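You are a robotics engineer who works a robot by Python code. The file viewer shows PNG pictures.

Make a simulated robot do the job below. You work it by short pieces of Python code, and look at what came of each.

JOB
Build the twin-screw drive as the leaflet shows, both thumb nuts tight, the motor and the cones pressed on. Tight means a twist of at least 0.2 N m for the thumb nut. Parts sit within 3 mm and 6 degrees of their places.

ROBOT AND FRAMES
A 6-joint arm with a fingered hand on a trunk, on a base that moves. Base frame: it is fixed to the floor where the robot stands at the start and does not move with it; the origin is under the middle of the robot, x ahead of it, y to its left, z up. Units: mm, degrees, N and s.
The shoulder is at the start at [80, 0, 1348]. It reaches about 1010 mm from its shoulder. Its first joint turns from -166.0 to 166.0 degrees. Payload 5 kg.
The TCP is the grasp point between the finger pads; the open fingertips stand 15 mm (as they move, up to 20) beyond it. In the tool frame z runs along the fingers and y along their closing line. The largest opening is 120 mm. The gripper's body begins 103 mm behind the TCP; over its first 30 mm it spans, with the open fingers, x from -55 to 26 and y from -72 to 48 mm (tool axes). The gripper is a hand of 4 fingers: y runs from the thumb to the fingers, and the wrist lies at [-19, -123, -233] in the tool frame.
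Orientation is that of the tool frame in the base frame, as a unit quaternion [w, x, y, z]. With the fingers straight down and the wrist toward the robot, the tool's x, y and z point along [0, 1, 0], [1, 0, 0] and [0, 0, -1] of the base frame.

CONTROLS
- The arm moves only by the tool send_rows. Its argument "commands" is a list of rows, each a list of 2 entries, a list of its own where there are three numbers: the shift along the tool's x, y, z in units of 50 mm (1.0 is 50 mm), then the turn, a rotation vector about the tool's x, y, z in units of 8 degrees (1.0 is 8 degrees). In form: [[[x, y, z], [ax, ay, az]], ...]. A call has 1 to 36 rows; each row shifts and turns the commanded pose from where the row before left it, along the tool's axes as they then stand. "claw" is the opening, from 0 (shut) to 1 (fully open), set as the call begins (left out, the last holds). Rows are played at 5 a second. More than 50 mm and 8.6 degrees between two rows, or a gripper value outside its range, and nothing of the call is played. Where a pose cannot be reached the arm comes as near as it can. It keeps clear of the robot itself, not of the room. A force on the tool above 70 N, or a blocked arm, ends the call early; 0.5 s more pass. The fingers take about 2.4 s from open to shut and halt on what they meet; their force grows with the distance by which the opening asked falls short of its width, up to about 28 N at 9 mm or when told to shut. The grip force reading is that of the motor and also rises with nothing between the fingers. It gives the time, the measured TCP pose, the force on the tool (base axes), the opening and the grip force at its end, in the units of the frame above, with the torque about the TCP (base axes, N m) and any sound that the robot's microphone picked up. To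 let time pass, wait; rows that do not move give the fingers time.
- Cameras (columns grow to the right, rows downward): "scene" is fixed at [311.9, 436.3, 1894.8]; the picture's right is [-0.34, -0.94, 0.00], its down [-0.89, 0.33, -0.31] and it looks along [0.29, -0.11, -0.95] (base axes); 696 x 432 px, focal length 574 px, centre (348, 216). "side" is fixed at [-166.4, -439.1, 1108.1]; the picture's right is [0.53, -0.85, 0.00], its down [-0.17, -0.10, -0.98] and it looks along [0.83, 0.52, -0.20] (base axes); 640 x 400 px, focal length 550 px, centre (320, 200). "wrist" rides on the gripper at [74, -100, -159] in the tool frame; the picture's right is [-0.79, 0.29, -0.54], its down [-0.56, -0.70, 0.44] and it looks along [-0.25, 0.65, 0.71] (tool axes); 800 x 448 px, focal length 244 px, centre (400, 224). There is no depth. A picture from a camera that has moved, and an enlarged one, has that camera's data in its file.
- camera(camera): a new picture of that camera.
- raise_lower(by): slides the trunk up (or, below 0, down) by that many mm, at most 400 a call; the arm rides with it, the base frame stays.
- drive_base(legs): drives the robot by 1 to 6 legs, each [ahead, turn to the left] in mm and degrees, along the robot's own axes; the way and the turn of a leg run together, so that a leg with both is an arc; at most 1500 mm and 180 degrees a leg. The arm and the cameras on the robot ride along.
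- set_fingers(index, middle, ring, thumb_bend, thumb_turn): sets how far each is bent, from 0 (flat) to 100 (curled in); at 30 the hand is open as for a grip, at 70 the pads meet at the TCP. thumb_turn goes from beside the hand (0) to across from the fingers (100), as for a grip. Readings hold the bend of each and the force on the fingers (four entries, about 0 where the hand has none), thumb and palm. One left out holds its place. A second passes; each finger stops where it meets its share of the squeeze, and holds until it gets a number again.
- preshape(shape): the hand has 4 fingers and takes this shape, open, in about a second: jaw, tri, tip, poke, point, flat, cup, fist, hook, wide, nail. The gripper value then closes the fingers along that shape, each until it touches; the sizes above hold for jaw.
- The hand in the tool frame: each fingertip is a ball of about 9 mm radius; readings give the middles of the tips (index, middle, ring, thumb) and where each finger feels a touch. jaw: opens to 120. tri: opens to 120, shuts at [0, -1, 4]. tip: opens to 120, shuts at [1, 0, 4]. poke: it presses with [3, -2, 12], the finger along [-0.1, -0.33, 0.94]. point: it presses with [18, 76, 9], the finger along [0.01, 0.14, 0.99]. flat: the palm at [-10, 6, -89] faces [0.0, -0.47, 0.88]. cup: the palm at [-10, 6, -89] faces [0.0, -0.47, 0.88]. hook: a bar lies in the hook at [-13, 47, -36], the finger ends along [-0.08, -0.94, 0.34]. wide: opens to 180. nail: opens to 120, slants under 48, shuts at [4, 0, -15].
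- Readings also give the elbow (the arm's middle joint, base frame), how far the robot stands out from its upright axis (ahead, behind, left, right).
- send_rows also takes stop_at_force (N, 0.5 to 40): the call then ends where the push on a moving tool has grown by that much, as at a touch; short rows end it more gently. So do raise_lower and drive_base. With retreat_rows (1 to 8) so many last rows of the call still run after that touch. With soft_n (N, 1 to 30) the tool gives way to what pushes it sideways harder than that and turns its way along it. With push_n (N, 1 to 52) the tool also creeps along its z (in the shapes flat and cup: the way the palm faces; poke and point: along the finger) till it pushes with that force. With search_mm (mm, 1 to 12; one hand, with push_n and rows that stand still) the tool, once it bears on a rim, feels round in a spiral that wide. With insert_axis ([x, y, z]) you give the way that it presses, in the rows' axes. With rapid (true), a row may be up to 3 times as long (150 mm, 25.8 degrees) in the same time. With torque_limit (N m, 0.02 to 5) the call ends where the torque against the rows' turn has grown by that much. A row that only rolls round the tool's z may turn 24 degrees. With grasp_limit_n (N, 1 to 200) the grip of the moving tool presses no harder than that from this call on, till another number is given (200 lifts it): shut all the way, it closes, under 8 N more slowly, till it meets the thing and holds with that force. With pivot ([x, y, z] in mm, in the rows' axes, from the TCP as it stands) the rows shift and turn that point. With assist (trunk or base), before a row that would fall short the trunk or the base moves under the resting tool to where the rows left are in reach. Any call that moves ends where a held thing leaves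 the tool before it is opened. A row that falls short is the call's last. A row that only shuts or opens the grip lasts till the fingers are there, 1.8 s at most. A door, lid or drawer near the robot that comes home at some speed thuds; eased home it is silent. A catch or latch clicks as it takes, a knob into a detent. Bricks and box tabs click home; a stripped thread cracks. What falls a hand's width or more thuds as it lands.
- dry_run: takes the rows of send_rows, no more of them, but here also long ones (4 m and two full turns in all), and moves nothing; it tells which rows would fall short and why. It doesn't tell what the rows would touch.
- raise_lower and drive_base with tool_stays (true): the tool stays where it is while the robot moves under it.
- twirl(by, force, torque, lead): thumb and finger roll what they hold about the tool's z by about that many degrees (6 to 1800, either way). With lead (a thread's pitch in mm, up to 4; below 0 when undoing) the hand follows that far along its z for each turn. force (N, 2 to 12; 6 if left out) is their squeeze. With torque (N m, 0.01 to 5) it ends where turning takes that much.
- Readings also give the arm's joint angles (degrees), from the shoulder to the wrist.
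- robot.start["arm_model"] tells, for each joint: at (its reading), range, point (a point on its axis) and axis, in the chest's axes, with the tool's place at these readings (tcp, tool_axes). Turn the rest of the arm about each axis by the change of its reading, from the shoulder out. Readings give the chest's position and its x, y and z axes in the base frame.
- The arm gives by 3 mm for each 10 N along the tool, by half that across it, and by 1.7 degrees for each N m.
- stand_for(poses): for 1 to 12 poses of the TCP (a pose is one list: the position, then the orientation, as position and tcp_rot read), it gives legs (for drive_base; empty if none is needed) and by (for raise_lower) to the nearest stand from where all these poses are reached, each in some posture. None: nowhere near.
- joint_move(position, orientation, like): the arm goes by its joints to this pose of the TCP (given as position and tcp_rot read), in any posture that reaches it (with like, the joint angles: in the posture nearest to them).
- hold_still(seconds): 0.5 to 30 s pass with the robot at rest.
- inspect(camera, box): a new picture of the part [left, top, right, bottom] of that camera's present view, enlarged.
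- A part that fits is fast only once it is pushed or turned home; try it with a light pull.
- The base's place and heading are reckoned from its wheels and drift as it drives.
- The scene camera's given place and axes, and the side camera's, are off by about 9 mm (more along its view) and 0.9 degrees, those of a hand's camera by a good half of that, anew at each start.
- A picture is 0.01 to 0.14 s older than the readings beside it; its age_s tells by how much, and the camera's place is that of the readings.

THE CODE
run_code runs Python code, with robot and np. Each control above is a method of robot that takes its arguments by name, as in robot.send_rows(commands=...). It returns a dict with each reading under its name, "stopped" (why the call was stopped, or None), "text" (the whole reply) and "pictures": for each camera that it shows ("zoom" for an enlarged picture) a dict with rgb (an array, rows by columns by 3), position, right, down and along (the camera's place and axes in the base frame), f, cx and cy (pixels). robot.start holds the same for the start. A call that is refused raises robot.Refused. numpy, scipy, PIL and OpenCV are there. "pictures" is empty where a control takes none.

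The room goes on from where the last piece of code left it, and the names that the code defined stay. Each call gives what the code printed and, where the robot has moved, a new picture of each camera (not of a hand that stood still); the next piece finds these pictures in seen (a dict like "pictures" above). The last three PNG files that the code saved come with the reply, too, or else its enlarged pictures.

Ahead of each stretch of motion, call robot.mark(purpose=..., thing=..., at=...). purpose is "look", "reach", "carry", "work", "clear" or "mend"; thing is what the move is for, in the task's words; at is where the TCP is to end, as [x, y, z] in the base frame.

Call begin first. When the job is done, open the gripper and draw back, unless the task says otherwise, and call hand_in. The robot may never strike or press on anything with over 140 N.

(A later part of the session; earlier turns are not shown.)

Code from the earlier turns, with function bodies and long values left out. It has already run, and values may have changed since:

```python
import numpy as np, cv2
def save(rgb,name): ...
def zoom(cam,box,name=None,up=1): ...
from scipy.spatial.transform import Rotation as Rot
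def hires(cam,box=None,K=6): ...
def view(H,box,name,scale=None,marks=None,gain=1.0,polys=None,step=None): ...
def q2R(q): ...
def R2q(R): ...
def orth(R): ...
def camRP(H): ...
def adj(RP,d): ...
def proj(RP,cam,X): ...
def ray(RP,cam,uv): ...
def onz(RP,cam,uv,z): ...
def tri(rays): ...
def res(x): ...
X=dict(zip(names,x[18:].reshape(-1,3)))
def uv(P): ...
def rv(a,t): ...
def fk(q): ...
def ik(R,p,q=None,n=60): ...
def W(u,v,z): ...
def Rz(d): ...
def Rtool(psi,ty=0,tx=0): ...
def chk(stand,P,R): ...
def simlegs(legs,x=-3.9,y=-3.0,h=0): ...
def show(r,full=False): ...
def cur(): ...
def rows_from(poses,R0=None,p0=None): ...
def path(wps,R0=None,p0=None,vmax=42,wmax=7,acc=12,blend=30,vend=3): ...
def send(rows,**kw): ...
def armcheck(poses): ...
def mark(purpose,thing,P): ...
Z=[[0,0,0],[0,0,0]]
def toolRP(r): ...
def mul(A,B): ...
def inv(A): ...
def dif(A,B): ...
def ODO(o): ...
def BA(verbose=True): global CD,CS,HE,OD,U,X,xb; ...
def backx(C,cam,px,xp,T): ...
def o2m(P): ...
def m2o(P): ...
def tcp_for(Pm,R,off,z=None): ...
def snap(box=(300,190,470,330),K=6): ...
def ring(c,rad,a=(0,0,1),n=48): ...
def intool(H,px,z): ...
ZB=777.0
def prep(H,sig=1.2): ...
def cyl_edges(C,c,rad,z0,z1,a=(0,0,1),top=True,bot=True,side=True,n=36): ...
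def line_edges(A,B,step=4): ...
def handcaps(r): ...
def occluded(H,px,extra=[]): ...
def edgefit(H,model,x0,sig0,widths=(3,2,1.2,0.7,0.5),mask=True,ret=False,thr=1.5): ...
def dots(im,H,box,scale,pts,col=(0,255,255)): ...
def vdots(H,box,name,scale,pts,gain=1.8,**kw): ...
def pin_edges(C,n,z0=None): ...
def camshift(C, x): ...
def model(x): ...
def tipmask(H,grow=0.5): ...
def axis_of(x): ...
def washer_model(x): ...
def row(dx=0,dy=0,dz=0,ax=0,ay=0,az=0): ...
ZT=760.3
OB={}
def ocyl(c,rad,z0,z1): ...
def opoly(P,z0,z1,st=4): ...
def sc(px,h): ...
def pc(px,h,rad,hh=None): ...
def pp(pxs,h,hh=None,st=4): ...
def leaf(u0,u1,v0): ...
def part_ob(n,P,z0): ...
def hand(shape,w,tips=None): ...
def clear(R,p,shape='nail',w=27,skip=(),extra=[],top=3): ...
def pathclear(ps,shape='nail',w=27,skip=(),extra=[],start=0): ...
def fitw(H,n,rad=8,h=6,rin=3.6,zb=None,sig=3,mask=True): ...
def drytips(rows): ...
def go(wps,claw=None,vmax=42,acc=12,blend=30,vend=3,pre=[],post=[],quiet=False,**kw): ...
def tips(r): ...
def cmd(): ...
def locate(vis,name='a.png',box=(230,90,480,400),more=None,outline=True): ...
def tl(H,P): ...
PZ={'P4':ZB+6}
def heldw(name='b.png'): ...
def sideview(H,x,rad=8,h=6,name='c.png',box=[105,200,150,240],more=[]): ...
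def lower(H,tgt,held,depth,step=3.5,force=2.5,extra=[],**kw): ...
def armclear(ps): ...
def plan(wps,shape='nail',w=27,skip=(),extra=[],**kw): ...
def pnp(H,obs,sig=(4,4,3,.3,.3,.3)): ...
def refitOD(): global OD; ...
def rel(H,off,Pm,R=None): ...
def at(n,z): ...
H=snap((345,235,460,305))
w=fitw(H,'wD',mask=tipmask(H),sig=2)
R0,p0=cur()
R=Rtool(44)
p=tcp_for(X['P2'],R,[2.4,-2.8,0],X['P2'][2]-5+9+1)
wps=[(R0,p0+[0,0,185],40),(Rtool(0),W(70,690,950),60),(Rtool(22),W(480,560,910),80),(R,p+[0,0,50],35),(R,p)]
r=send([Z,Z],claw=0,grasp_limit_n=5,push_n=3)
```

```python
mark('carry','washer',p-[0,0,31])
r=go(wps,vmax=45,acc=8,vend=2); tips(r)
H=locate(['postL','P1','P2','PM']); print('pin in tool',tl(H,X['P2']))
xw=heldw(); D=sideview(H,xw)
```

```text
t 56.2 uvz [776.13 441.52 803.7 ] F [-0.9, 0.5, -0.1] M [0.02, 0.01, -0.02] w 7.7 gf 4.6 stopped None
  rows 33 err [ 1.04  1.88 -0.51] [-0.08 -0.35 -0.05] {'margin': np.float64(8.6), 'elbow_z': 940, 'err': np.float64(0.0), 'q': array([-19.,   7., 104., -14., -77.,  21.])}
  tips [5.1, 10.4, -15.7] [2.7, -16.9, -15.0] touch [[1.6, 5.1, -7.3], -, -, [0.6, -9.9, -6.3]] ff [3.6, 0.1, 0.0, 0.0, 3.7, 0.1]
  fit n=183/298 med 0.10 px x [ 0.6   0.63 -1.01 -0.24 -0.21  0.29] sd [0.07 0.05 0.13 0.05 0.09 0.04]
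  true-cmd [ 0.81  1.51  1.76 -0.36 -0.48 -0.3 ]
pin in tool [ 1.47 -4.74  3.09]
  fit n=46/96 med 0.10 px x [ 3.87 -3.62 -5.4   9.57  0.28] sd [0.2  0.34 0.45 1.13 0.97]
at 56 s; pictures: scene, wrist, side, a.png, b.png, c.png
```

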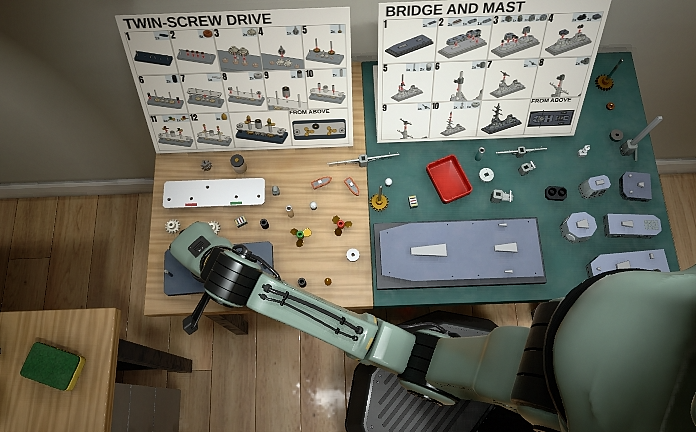

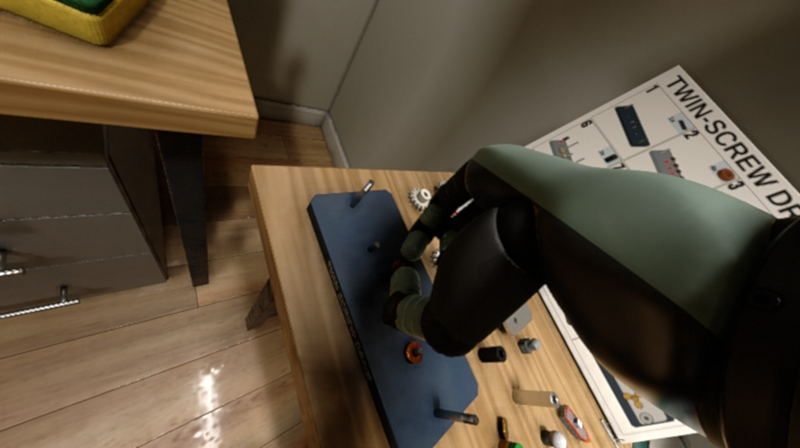

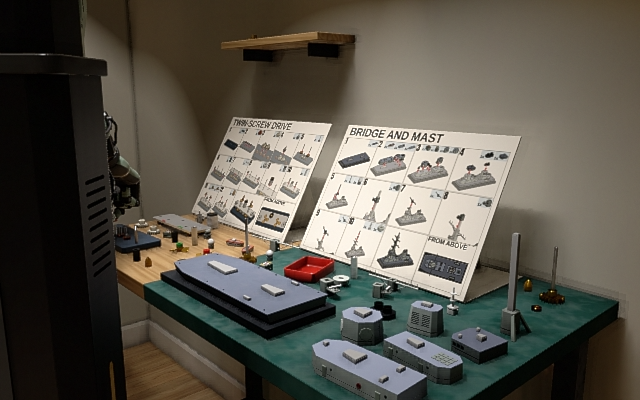

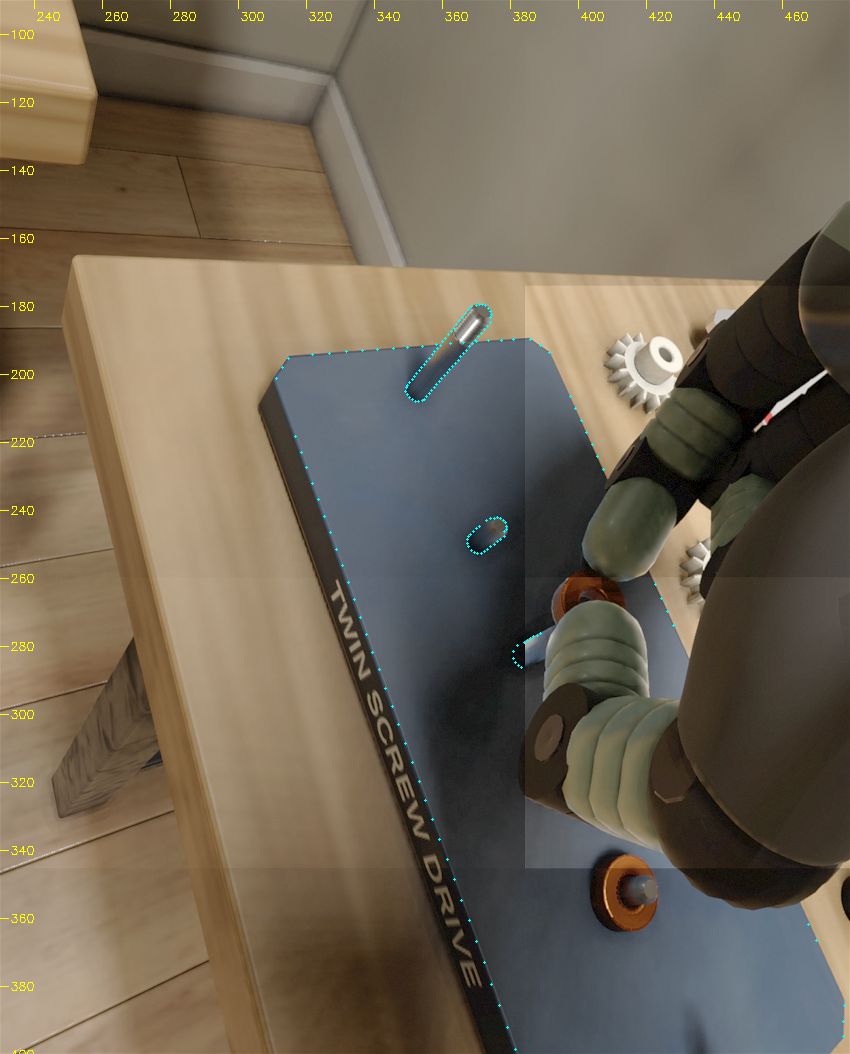

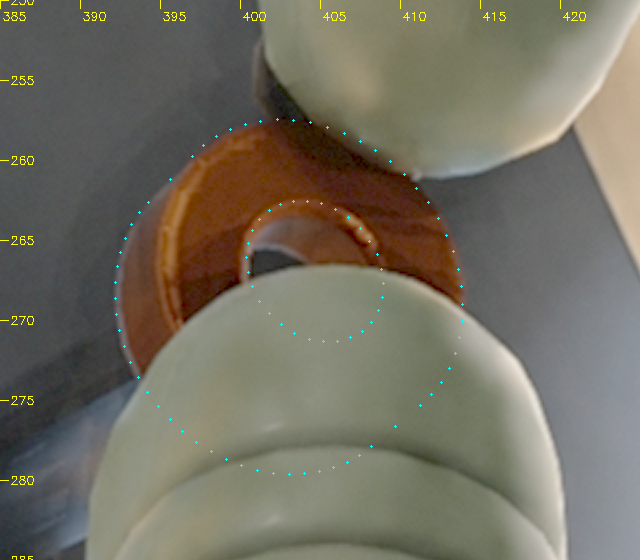

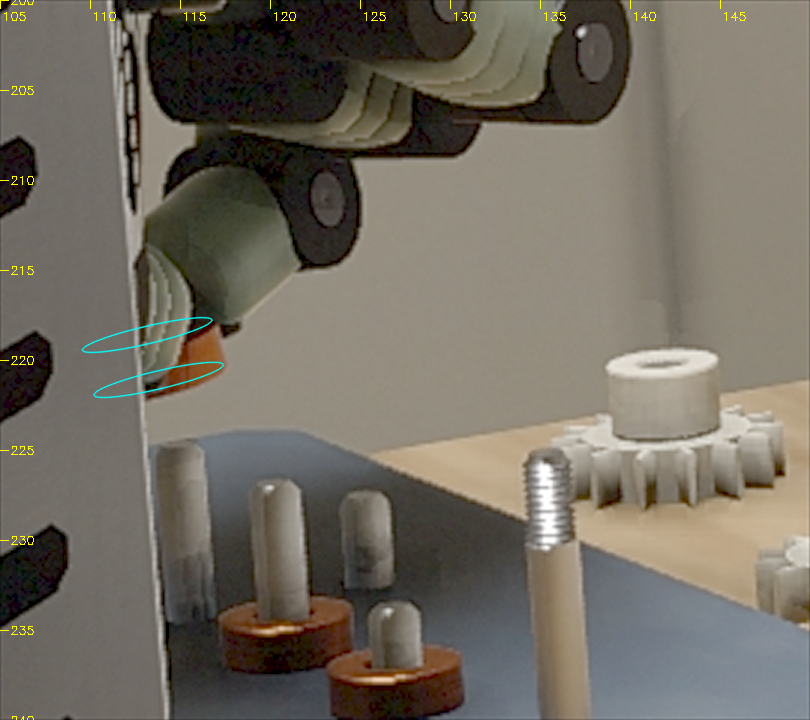

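```python
Hw=snap((360,235,450,305))
def washer_model2(x):
    a=axis_of(x); return HE,cyl_edges(HE,x[:3],7.9,0.3,5.7,a,top=True,n=60)+cyl_edges(HE,x[:3],3.9,6,6,a,bot=False,side=False,n=30)
xw=edgefit(Hw,washer_model2,[3.5,-3.3,-5.0,14,0],np.array([2,2,0.5,6,3]),widths=(1.2,.7,.5),mask=tipmask(Hw))
vdots(Hw,[385,250,425,285],'b.png',16,Hw['all'],gain=2.2)
D=sideview(H,xw,box=[105,210,130,230]); view(D,[105,210,130,230],'a.png',30,gain=2.2);
```

```text
fit n=58/126 med 0.05 px x [ 4.34 -4.03 -6.36  9.13 -5.83] sd [0.29 0.5  0.66 0.52 1.14]
at 56 s; pictures: b.png, c.png, a.png
```

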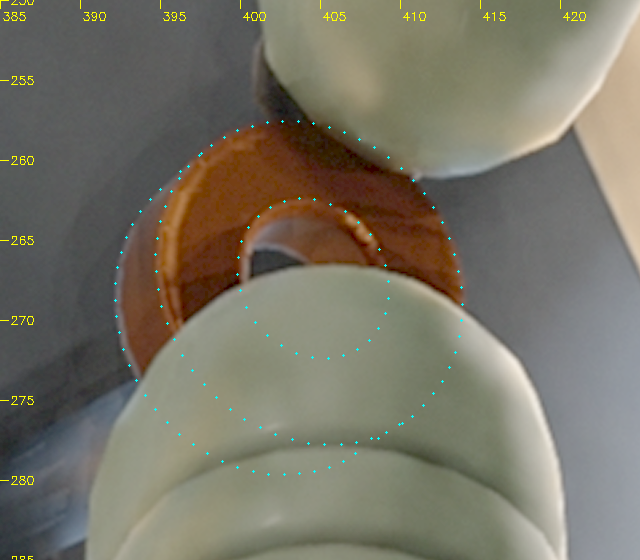

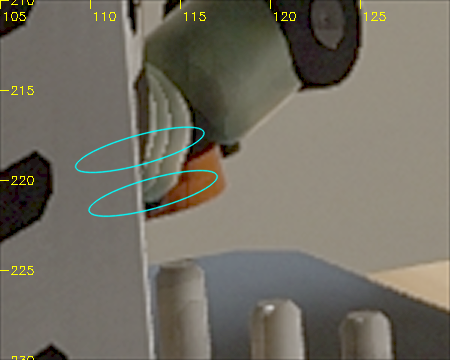

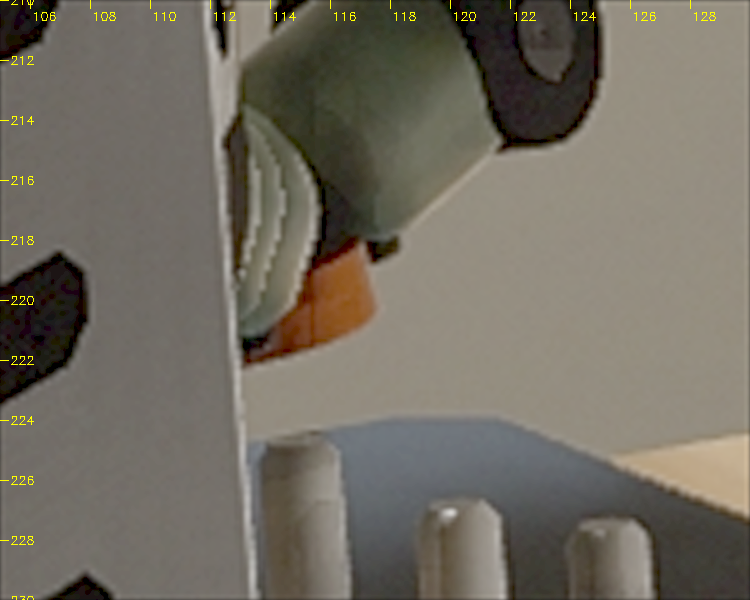

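```python
held=np.array([3.7,-3.3,-5.1]); a=axis_of([0,0,0,8,-2.5])
def upright(Rc,Tm,a):
    aw=Tm[0]@a; ax=np.cross(aw,[0,0,1.]); return Rot.from_rotvec(OD[0].T@ax/np.linalg.norm(ax)*np.arcsin(np.linalg.norm(ax))).as_matrix()@Rc
R=upright(H['cmd'][0],H['Tm'],a)
for z in (ZB+6,ZB+3,ZB):
    p=rel(H,held,at('P2',z),R); print(clear(R,p,w=16,skip=['P2'],top=4),clear(R,p,w=24,skip=['P2'],top=2))
p=rel(H,held,at('P2',X['P2'][2]+4),R)
r=go([(R,p)],vmax=20,acc=14,vend=6); tips(r)
H=locate(['postL','P1','P2','PM'],name=None); print('pin in tool',tl(H,X['P2']))
Hw=snap((360,235,450,305)); xw=edgefit(Hw,washer_model2,[3.7,-3.3,-5.1,9.5,-4],np.array([2,2,0.15,6,3]),widths=(1.2,.7,.5),mask=tipmask(Hw)); vdots(Hw,[385,250,425,285],'b.png',16,Hw['all'],gain=2.2)
D=sideview(H,xw,box=[105,210,135,235])
```

```text
[(2.8, 'PM', 3), (4.1, 'P3', 0), (6.2, 'wB', 0), (6.5, 'base', 3)] [(3.4, 'PM', 3), (4.3, 'P3', 0)]
[(2.0, 'PM', 3), (3.5, 'base', 3), (3.9, 'wB', 0), (4.0, 'P3', 0)] [(2.6, 'PM', 3), (3.4, 'base', 3)]
[(0.5, 'base', 3), (1.8, 'PM', 3), (1.8, 'wB', 0), (4.0, 'P3', 0)] [(0.4, 'base', 3), (2.1, 'wB', 0)]
t 57.3 uvz [771.35 441.97 798.  ] F [0.4, -0.3, -0.5] M [-0.01, -0.02, -0.01] w 6.7 gf 5.0 stopped None
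  rows 3 err [ 0.54 -1.08 -1.27] [ 0.12  0.06 -0.02] {'margin': np.float64(38.5), 'elbow_z': 949, 'err': np.float64(0.0), 'q': array([-14.,   7., 104.,  -3., -76.,  20.])}
  tips [5.1, 10.4, -15.7] [2.1, -16.0, -15.1] touch [[2.1, 6.4, -6.6], -, -, [1.7, -10.0, -7.2]] ff [4.0, 0.0, 0.0, 0.1, 4.1, 0.1]
  fit n=176/298 med 0.08 px x [-0.17  1.5  -0.59 -0.22 -0.42  0.28] sd [0.07 0.05 0.17 0.09 0.08 0.04]
  true-cmd [ 0.16  0.53  2.12 -0.35 -0.17 -0.31]
pin in tool [ 3.48 -2.09 -1.64]
  fit n=58/126 med 0.10 px x [ 4.33 -3.46 -5.14  7.6  -3.89] sd [0.09 0.16 0.16 0.58 0.99]
at 57 s; pictures: scene, wrist, side, b.png, c.png
```

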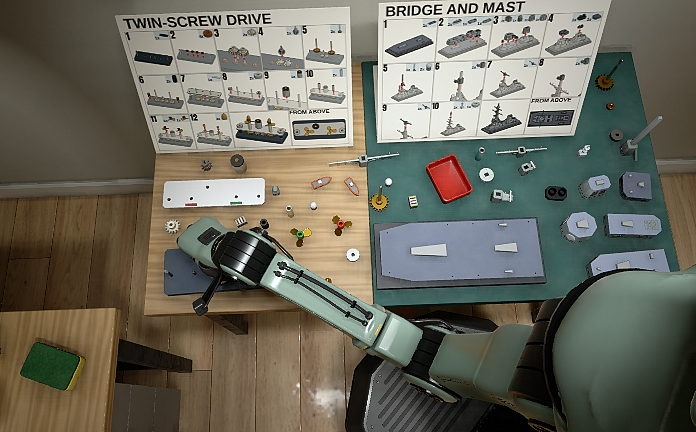

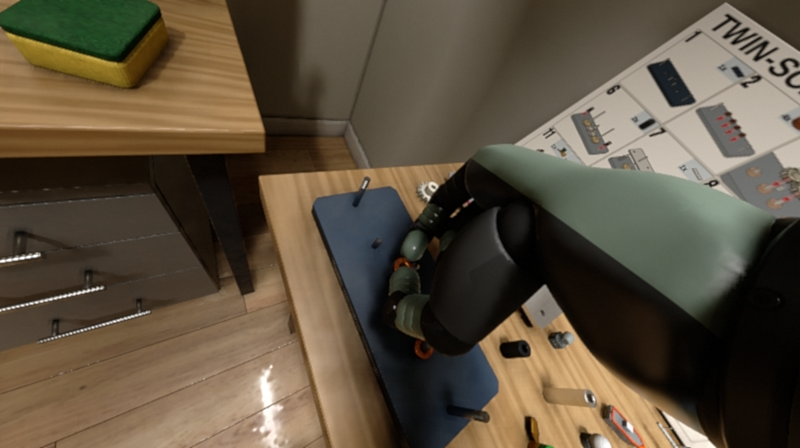

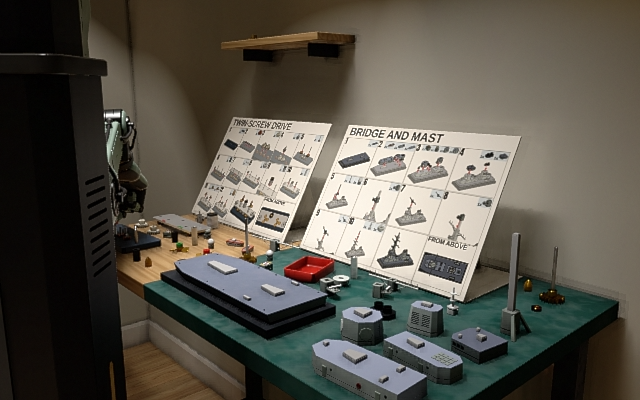

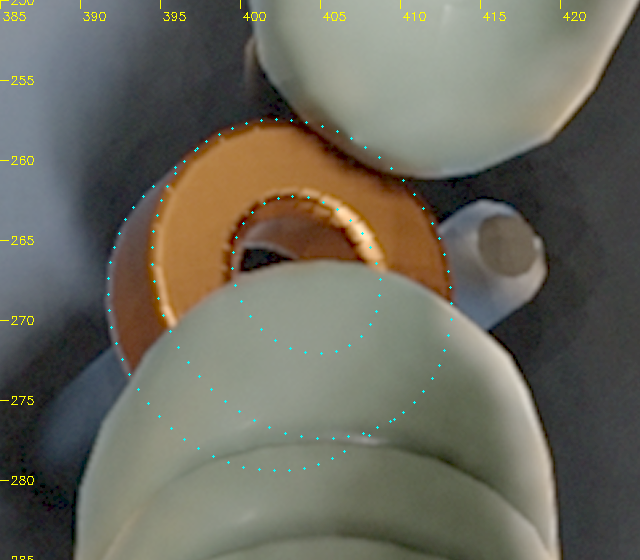

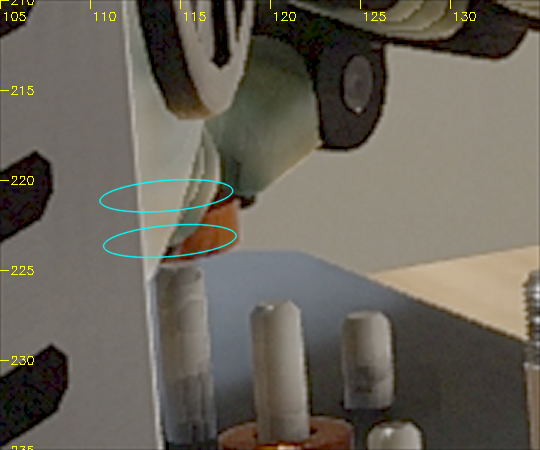

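```python
r=lower(H,X['P2'],[4.1,-3.05,-4.5],18,step=3)
D=hires('side',[105,210,135,240]); view(D,[105,215,135,240],'b.png',20,gain=2.2)
Hw=snap((360,235,450,305)); view(Hw,[380,245,435,290],'a.png',12,gain=2.2);
```

```text
lateral [-0.19  0.83 -0.06] gap 3.0 rows 8
t 59.2 uvz [772.77 441.84 778.3 ] F [-0.7, 0.1, 0.2] M [0.02, -0.02, -0.02] w 7.6 gf 4.8 stopped None
  tips [5.1, 11.9, -13.8] [2.8, -16.1, -17.7] touch [[3.1, 5.6, -7.0], -, -, [2.6, -9.9, -6.8]] ff [4.4, 0.0, 0.0, 0.1, 4.7, 0.0]
  went 19.7 of 21.0
at 59 s; pictures: scene, wrist, side, b.png, a.png
```

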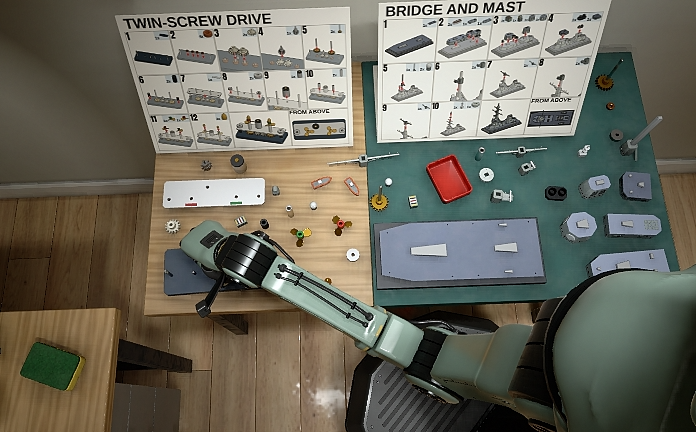

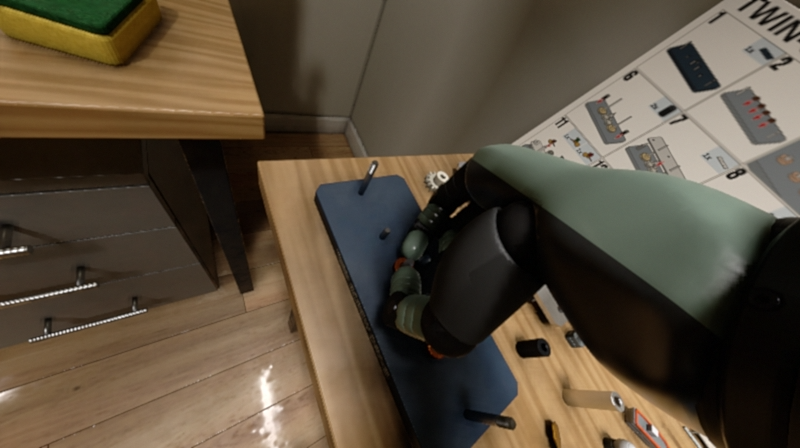

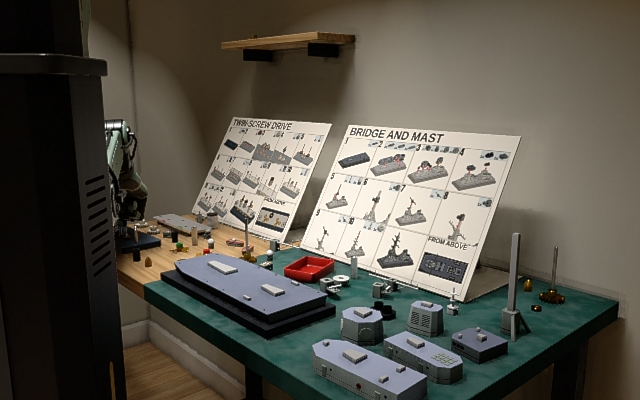

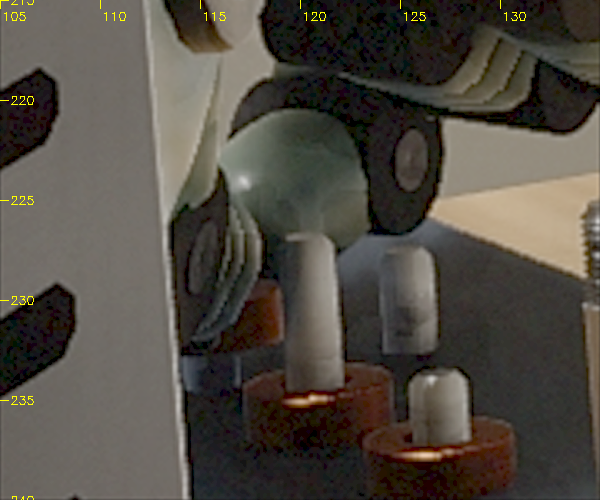

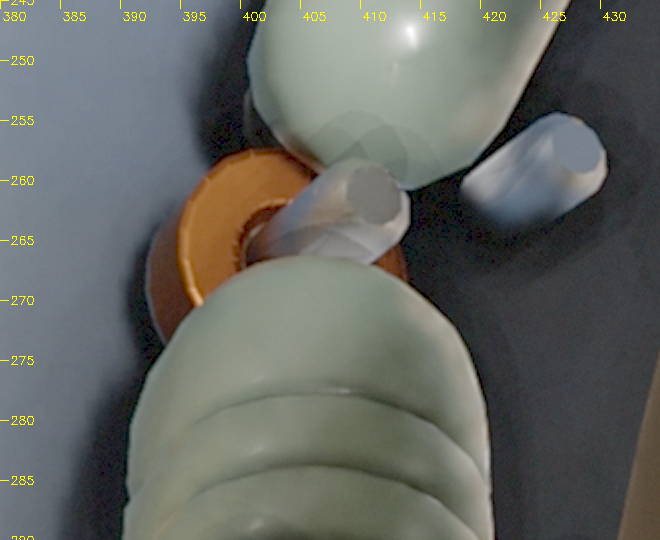

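```python
OB['wD']=part_ob('wD',X['P2'],ZB); PZ['P2']=ZB+6; refitOD()
for psi in (-56,-52,-48,-44,-40):
    R=Rtool(psi); p=tcp_for(X['wC'],R,[3.3,-1.8,0],754); print(psi,clear(R,p,skip=['wC'],top=4),armcheck([(R,p)]))
R0,p0=cur(); R=Rtool(-46); p=tcp_for(X['wC'],R,[3.3,-1.8,0],785)
wps=[(R0,p0+[0,0,60],30),(Rtool(5),W(450,570,915),80),(Rtool(-35),W(50,670,950),60),(R,p+[0,0,160],40),(R,p)]
ps=plan(wps,skip=['base','wD','P2','wC'],vmax=48,acc=12,vend=2)
```

```text
OD [-0.92  4.8  -0.08] [[ 0.45 -0.23]
 [-0.09  1.22]
 [-0.59 -0.89]
 [ 0.23 -0.1 ]]
-56 [(-4.1, 'leafR', 17), (19.5, 'shB', 3), (22.3, 'mast', 15), (30.3, 'nutB', 9)] {'margin': np.float64(54.8), 'elbow_z': 1008, 'err': np.float64(0.0), 'q': array([ 77.,  28.,  65., -18., -60.,  31.])}
-52 [(3.7, 'leafR', 17), (17.5, 'shB', 3), (18.8, 'mast', 15), (31.1, 'nutB', 1)] {'margin': np.float64(56.0), 'elbow_z': 1007, 'err': np.float64(0.0), 'q': array([ 78.,  28.,  65., -15., -59.,  25.])}
-48 [(11.4, 'leafR', 17), (15.1, 'mast', 15), (15.1, 'shB', 4), (28.0, 'nutB', 1)] {'margin': np.float64(57.0), 'elbow_z': 1006, 'err': np.float64(0.0), 'q': array([ 79.,  28.,  66., -12., -58.,  20.])}
-44 [(11.4, 'mast', 15), (12.5, 'shB', 4), (19.0, 'leafR', 17), (25.0, 'nutB', 1)] {'margin': np.float64(57.8), 'elbow_z': 1006, 'err': np.float64(0.0), 'q': array([ 79.,  28.,  66.,  -9., -57.,  14.])}
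-40 [(7.6, 'mast', 15), (10.0, 'shB', 4), (22.0, 'nutB', 1), (26.6, 'leafR', 17)] {'margin': np.float64(58.3), 'elbow_z': 1006, 'err': np.float64(0.0), 'q': array([ 80.,  28.,  66.,  -5., -57.,   8.])}
plan 29 {'margin': np.float64(7.5), 'elbow_z': 940, 'err': np.float64(0.0), 'q': array([ 79.,  28.,  71., -10., -63.,  16.])} 
  [(6.7, 'P3', 0, [773.0, 442.0, 790.0]), (10.9, 'PM', 3, [773.0, 442.0, 790.0]), (16.2, 'wB', 0, [773.0, 442.0, 790.0]), (17.4, 'P1', 3, [773.0, 442.0, 790.0])] 
  arm (83.1, 'mast', [-81.0, 778.0, 785.0])
at 59 s; pictures: none, as the robot has not moved
```

```python
mark('clear','washer',p0+[0,0,40])
r=send([Z],claw=25/120); show(r)
mark('reach','washer',p-[0,0,31])
r=go(wps,vmax=48,acc=12,vend=2,claw=25/120)
H=snap((280,150,470,330),K=5); w=fitw(H,'wC',mask=tipmask(H),sig=3); print(w); vdots(H,[300,160,460,320],'a.png',5,H['all'],marks=[proj(H['C'],'wrist',X[n]) for n in ('shB','coneB','nutB')]);
D=hires('side',[450,170,610,330],K=4); view(D,[450,170,610,330],'b.png',5.5,gain=2.0);
S=hires('scene',[160,240,275,305]); view(S,[160,240,275,305],'c.png',7,gain=1.4);
```

```text
t 60.5 uvz [772.77 441.84 778.5 ] F [-0.1, -0.4, 0.3] M [0.0, -0.03, -0.01] w 24.4 gf 0.1 stopped None
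t 66.5 uvz [-81.99 780.48 783.  ] F [0.1, 0.3, 0.1] M [0.0, 0.02, 0.0] w 24.4 gf 0.0 stopped None
  rows 29 err [ 1.71 -1.53 -2.  ] [0.17 0.28 0.32] {'margin': np.float64(7.5), 'elbow_z': 940, 'err': np.float64(0.0), 'q': array([ 79.,  28.,  71., -10., -63.,  16.])}
  fit n=63/96 med 0.09 px x [ 0.57 -0.11] sd [0.04 0.04]
[ 3.44 -3.6  22.5 ]
at 67 s; pictures: scene, wrist, side, a.png, b.png, c.png
```

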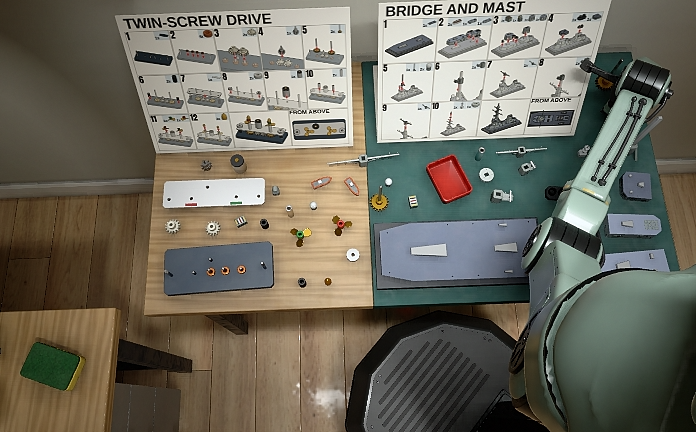

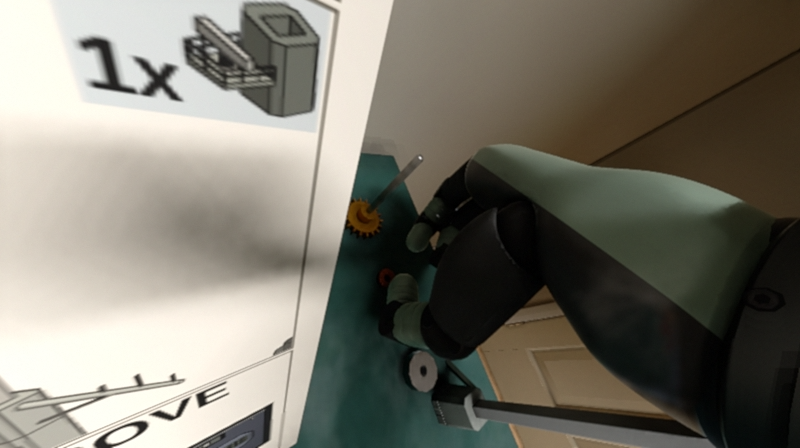

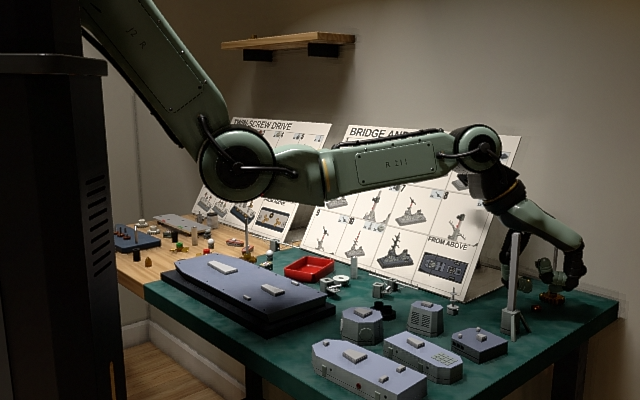

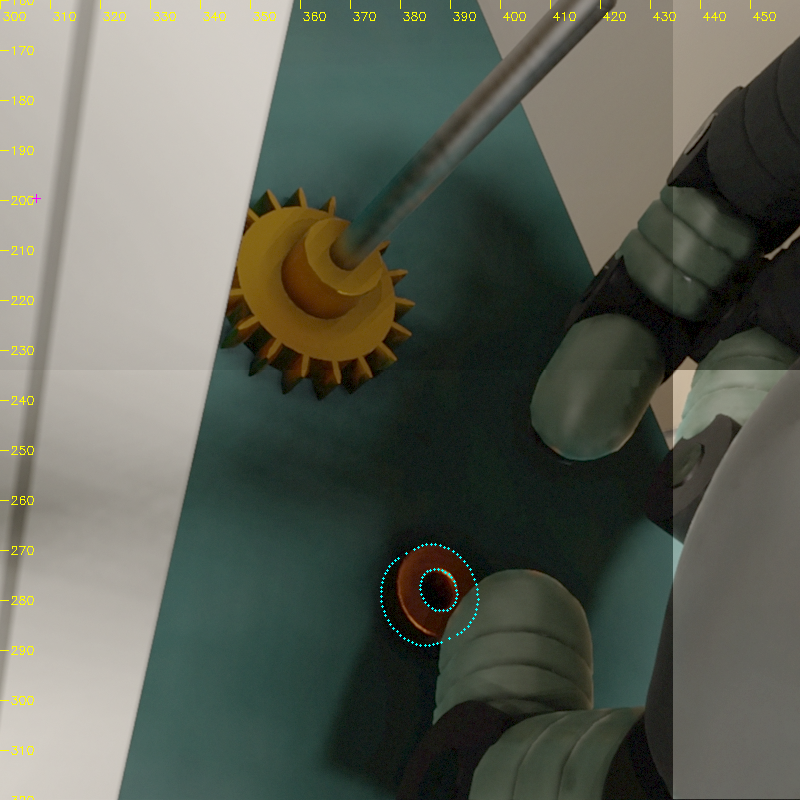

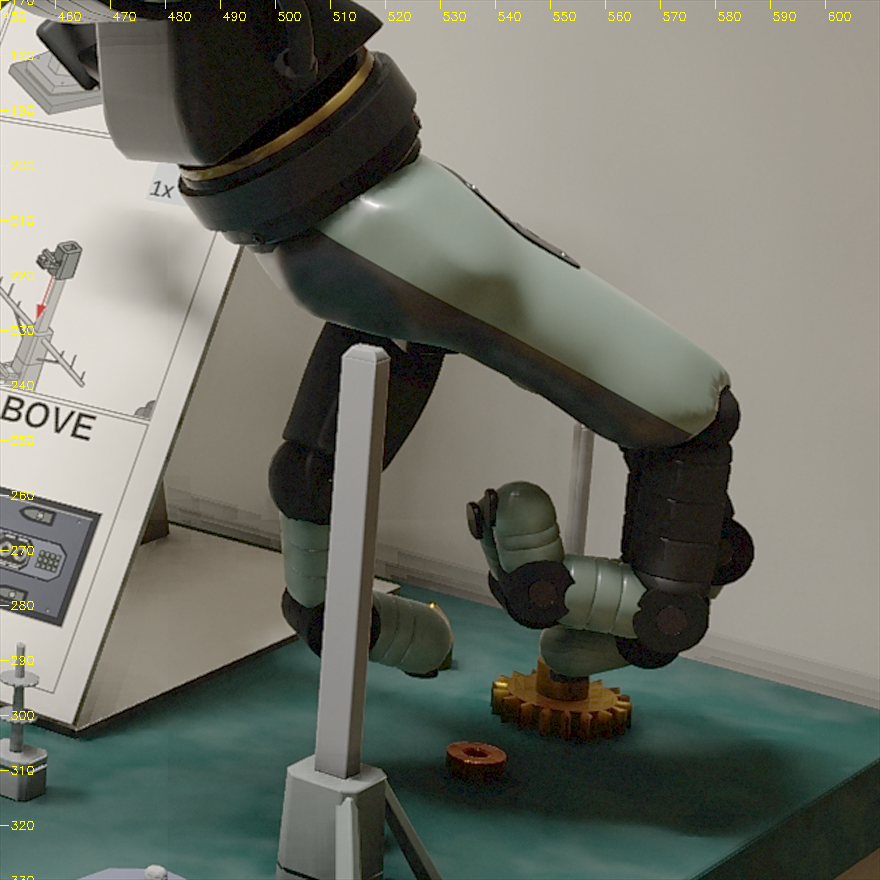

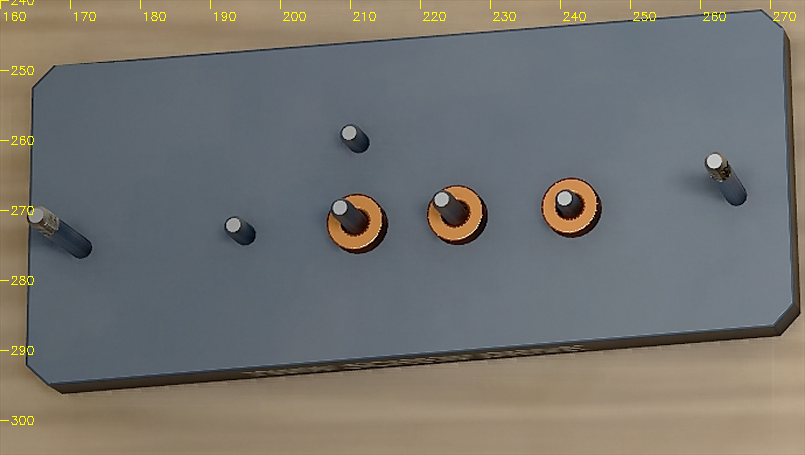

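```python
Rc,pc_=cmd(); p=pc_+Rc@(w-np.array([2.8,-1.8,-6]))+[0,0,2.0]
r=go([(R,p+[0,0,14],10),(R,p)],vmax=12,acc=7,vend=2)
r=send([Z]*4,push_n=3); show(r); tips(r)
H=snap((345,235,460,305)); w=fitw(H,'wC',mask=tipmask(H),sig=2); print(w); vdots(H,[370,240,440,295],'a.png',12,H['all'],marks=[proj(HE,'wrist',[2.8,-1.8,-12])]);
def shut(**kw):
    r=send([Z],claw=0,**kw)
    if r['finger_force']<0.6*min(kw.get('grasp_limit_n',5),8): r=send([Z],claw=0,**kw)
    show(r); tips(r); return r
if 'touch:' in r['text'] and abs(w[0]-2.8)<1.5 and abs(w[1]+1.8)<2.5: r=shut(grasp_limit_n=5,push_n=3)
```

```text
t 67.6 uvz [-79.75 778.94 757.6 ] F [-0.6, 0.1, -0.1] M [0.03, 0.01, -0.01] w 24.4 gf 0.1 stopped None
  rows 4 err [ 0.08 -0.63 -1.07] [0.17 0.28 0.32] {'margin': np.float64(53.2), 'elbow_z': 1005, 'err': np.float64(0.0), 'q': array([ 79.,  27.,  67., -10., -59.,  17.])}
t 68.6 uvz [-79.51 778.02 753.6 ] F [-0.7, -0.7, 1.6] M [-0.02, -0.03, -0.02] w 24.7 gf 0.1 stopped None
  tips [3.4, 22.5, -14.8] [3.5, -23.5, -16.1] touch [[8.0, 15.8, -5.6], -, -, -] ff [1.7, 0.0, 0.0, 0.0, 0.0, 0.0]
  fit n=74/96 med 0.08 px x [0.06 0.37] sd [0.03 0.04]
[ 2.7  -0.84 -6.29]
t 70.1 uvz [-79.66 777.86 753.2 ] F [0.4, -0.2, 3.0] M [0.03, -0.02, 0.07] w 9.9 gf 5.1 stopped None
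  tips [4.2, 11.6, -14.7] [3.0, -16.5, -17.2] touch [[4.4, 5.6, -9.4], -, -, [3.5, -10.0, -11.0]] ff [4.4, 0.0, 0.0, 0.0, 4.0, 0.0]
at 70 s; pictures: scene, wrist, side, a.png
```

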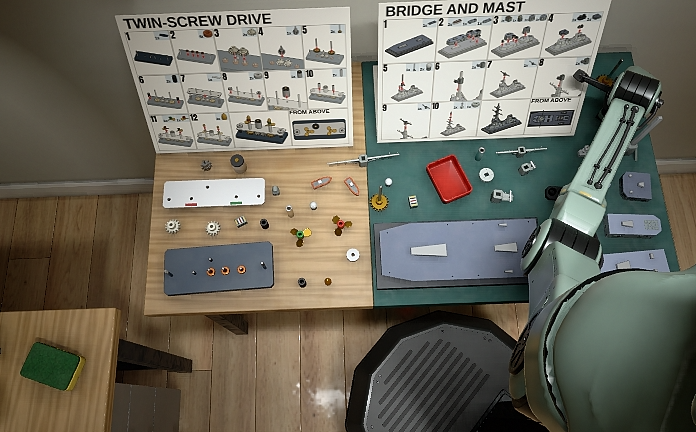

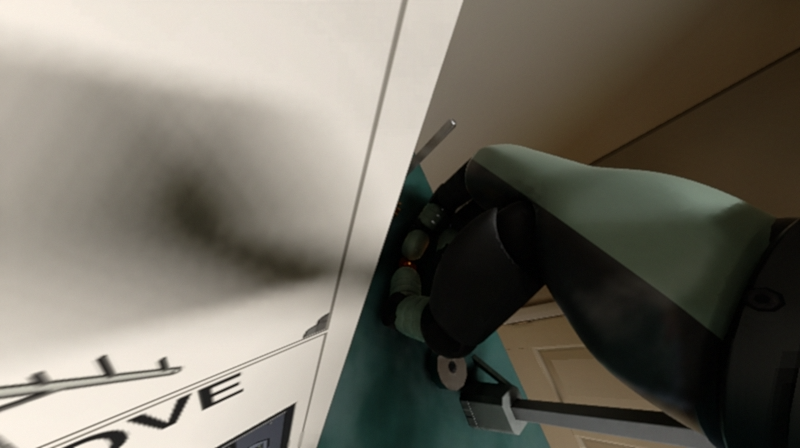

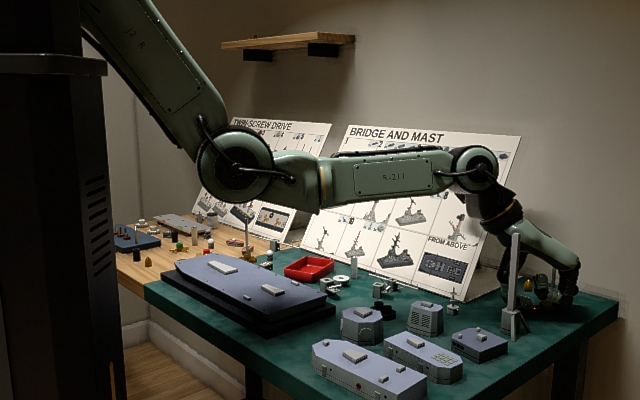

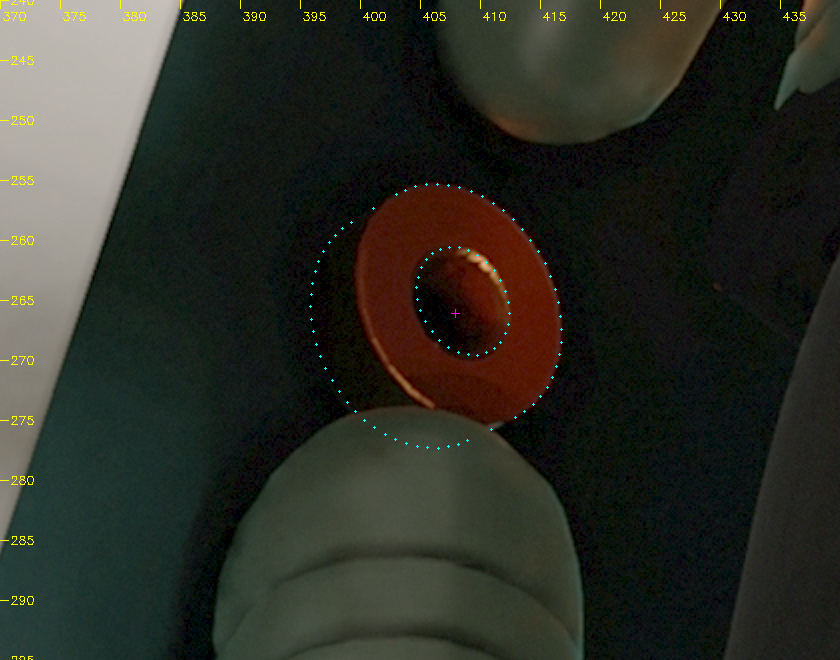

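```python
del OB['wC']
R0,p0=cur(); R=Rtool(30); p=tcp_for(X['P1'],R,[2.8,-2.8,0],X['P1'][2]-5+8+1.5)
wps=[(R0,p0+[0,0,190],40),(Rtool(-30),W(90,670,950),60),(Rtool(10),W(500,560,910),80),(R,p+[0,0,55],35),(R,p)]
ps=plan(wps,w=14,skip=['P1'],vmax=45,acc=8,vend=2)
mark('carry','washer',p-[0,0,20])
r=go(wps,vmax=45,acc=8,vend=2); tips(r)
H=locate(['postL','P1','P2','P3','PM']); print('pin in tool',tl(H,X['P1']))
Hw=snap((360,235,450,305)); xw=edgefit(Hw,washer_model2,[2.8,-2.8,-5.0,0,0],np.array([2,2,0.15,5,3]),widths=(2.5,2,1.2,.7,.5),mask=tipmask(Hw)); vdots(Hw,[385,250,425,285],'b.png',16,Hw['all'],gain=2.2)
```

```text
plan 33 {'margin': np.float64(8.2), 'elbow_z': 940, 'err': np.float64(0.0), 'q': array([-24.,  12.,  96., -24., -80.,  40.])} 
  [(14.6, 'mast', 15, [-80.0, 778.0, 761.0]), (16.7, 'shB', 4, [-80.0, 778.0, 761.0]), (17.2, 'P2', 0, [804.0, 439.0, 794.0]), (19.2, 'leafR', 17, [-80.0, 778.0, 761.0])] 
  arm (65.4, 'mast', [-80.0, 778.0, 761.0])
t 77.2 uvz [803.46 439.77 793.8 ] F [0.7, 0.5, 0.3] M [-0.02, -0.02, -0.01] w 6.7 gf 3.0 stopped None
  rows 33 err [ 0.13 -0.66 -0.02] [-0.09  0.07  0.05] {'margin': np.float64(8.2), 'elbow_z': 940, 'err': np.float64(0.0), 'q': array([-24.,  12.,  96., -24., -80.,  40.])}
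  tips [4.9, 10.9, -14.7] [2.9, -16.6, -16.6] touch [[1.8, 4.6, -7.4], -, -, [3.7, -11.1, -6.4]] ff [2.3, 0.0, 0.0, 0.0, 2.4, 0.1]
  fit n=130/308 med 0.10 px x [ 1.09  0.2  -0.53 -0.51 -0.6   0.34] sd [0.11 0.02 0.19 0.08 0.11 0.06]
  true-cmd [ 0.29  0.63  0.83 -0.4  -0.62 -0.38]
pin in tool [ 2.78 -3.29  3.6 ]
  fit n=51/126 med 0.07 px x [ 3.85 -3.98 -5.03  0.81 -2.68] sd [0.09 0.15 0.16 0.58 1.21]
at 77 s; pictures: scene, wrist, side, a.png, b.png
```

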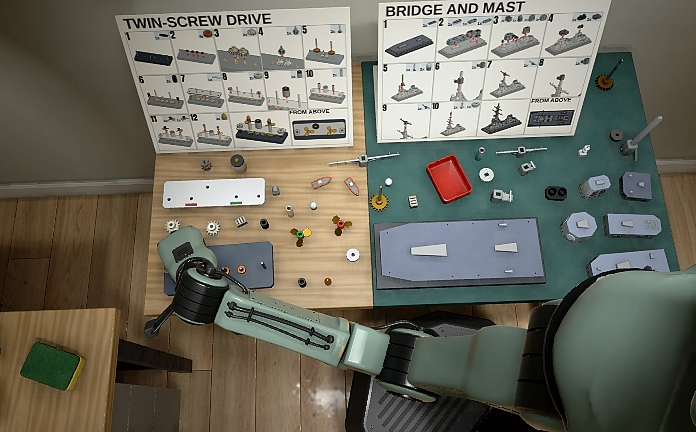

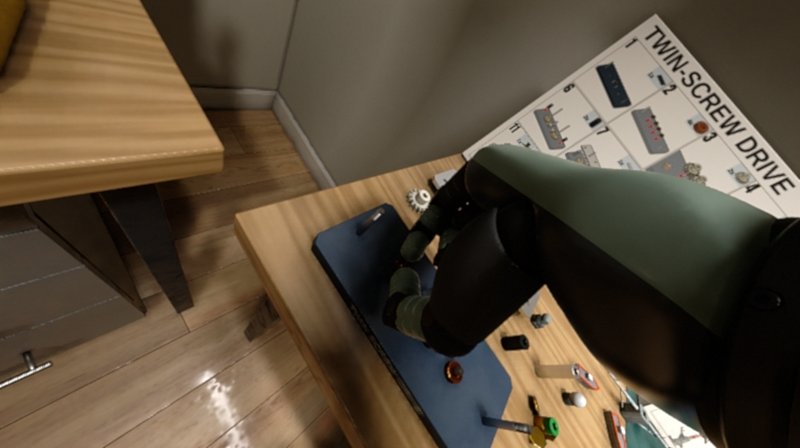

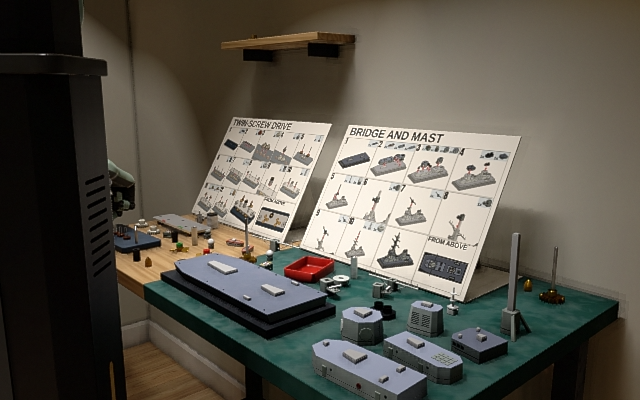

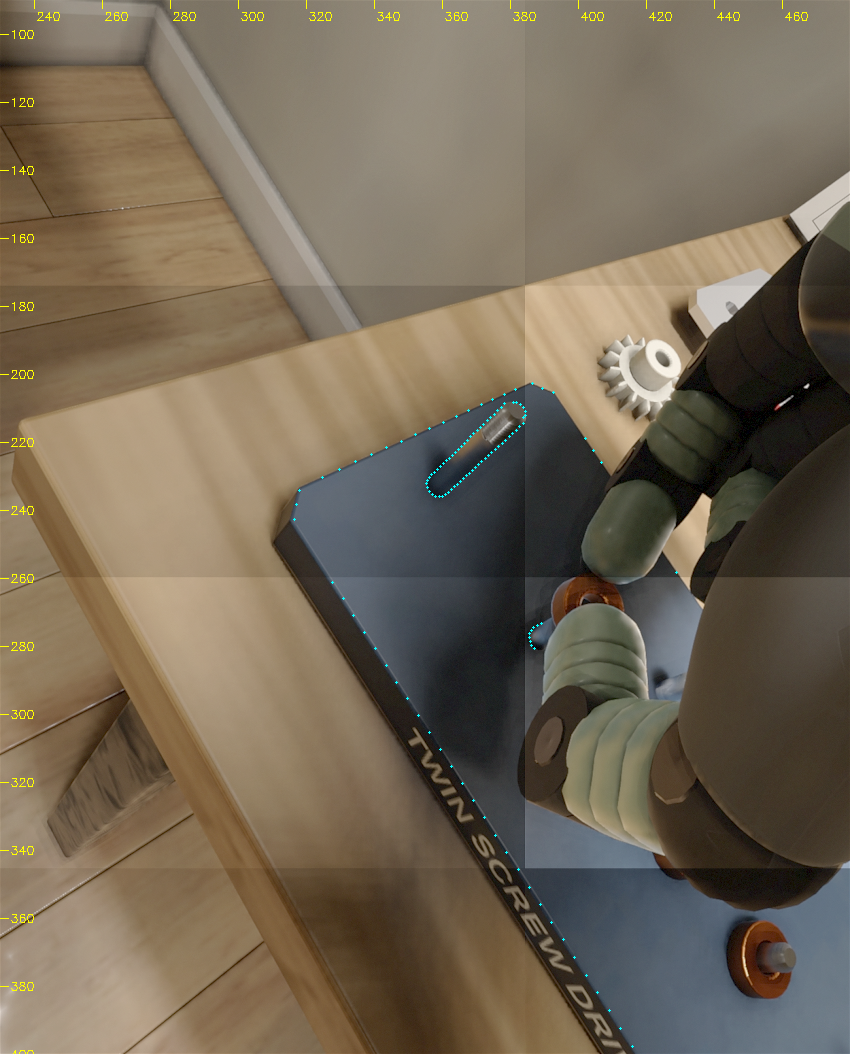

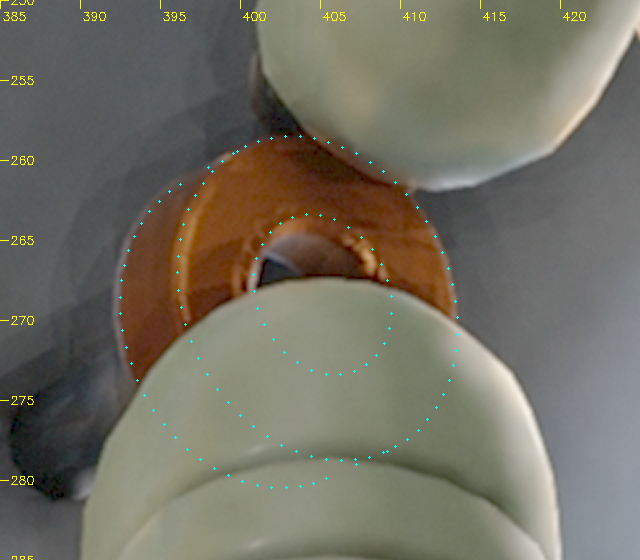

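```python
r=lower(H,X['P1'],[3.6,-3.6,-4.4],12.0,step=3)
Hw=snap((360,235,450,305)); view(Hw,[380,245,435,290],'a.png',12,gain=2.2);
```

```text
lateral [-0.91  0.36  0.01] gap 8.0 rows 8
t 79.0 uvz [802.04 439.59 782.9 ] F [-0.2, 0.6, 0.0] M [0.03, -0.04, 0.01] w 7.1 gf 3.1 stopped stopped in row 6: the force on the tool changed by as much as was asked; the commanded pose now lies on the row's line, as far along as the tool got
  tips [4.7, 10.9, -14.4] [2.9, -16.6, -16.6] touch [[3.2, 5.1, -6.6], -, -, [3.6, -11.1, -6.5]] ff [2.8, 0.1, 0.1, 0.0, 2.8, 0.0]
  went 10.9 of 20.0
at 79 s; pictures: scene, wrist, side, a.png
```

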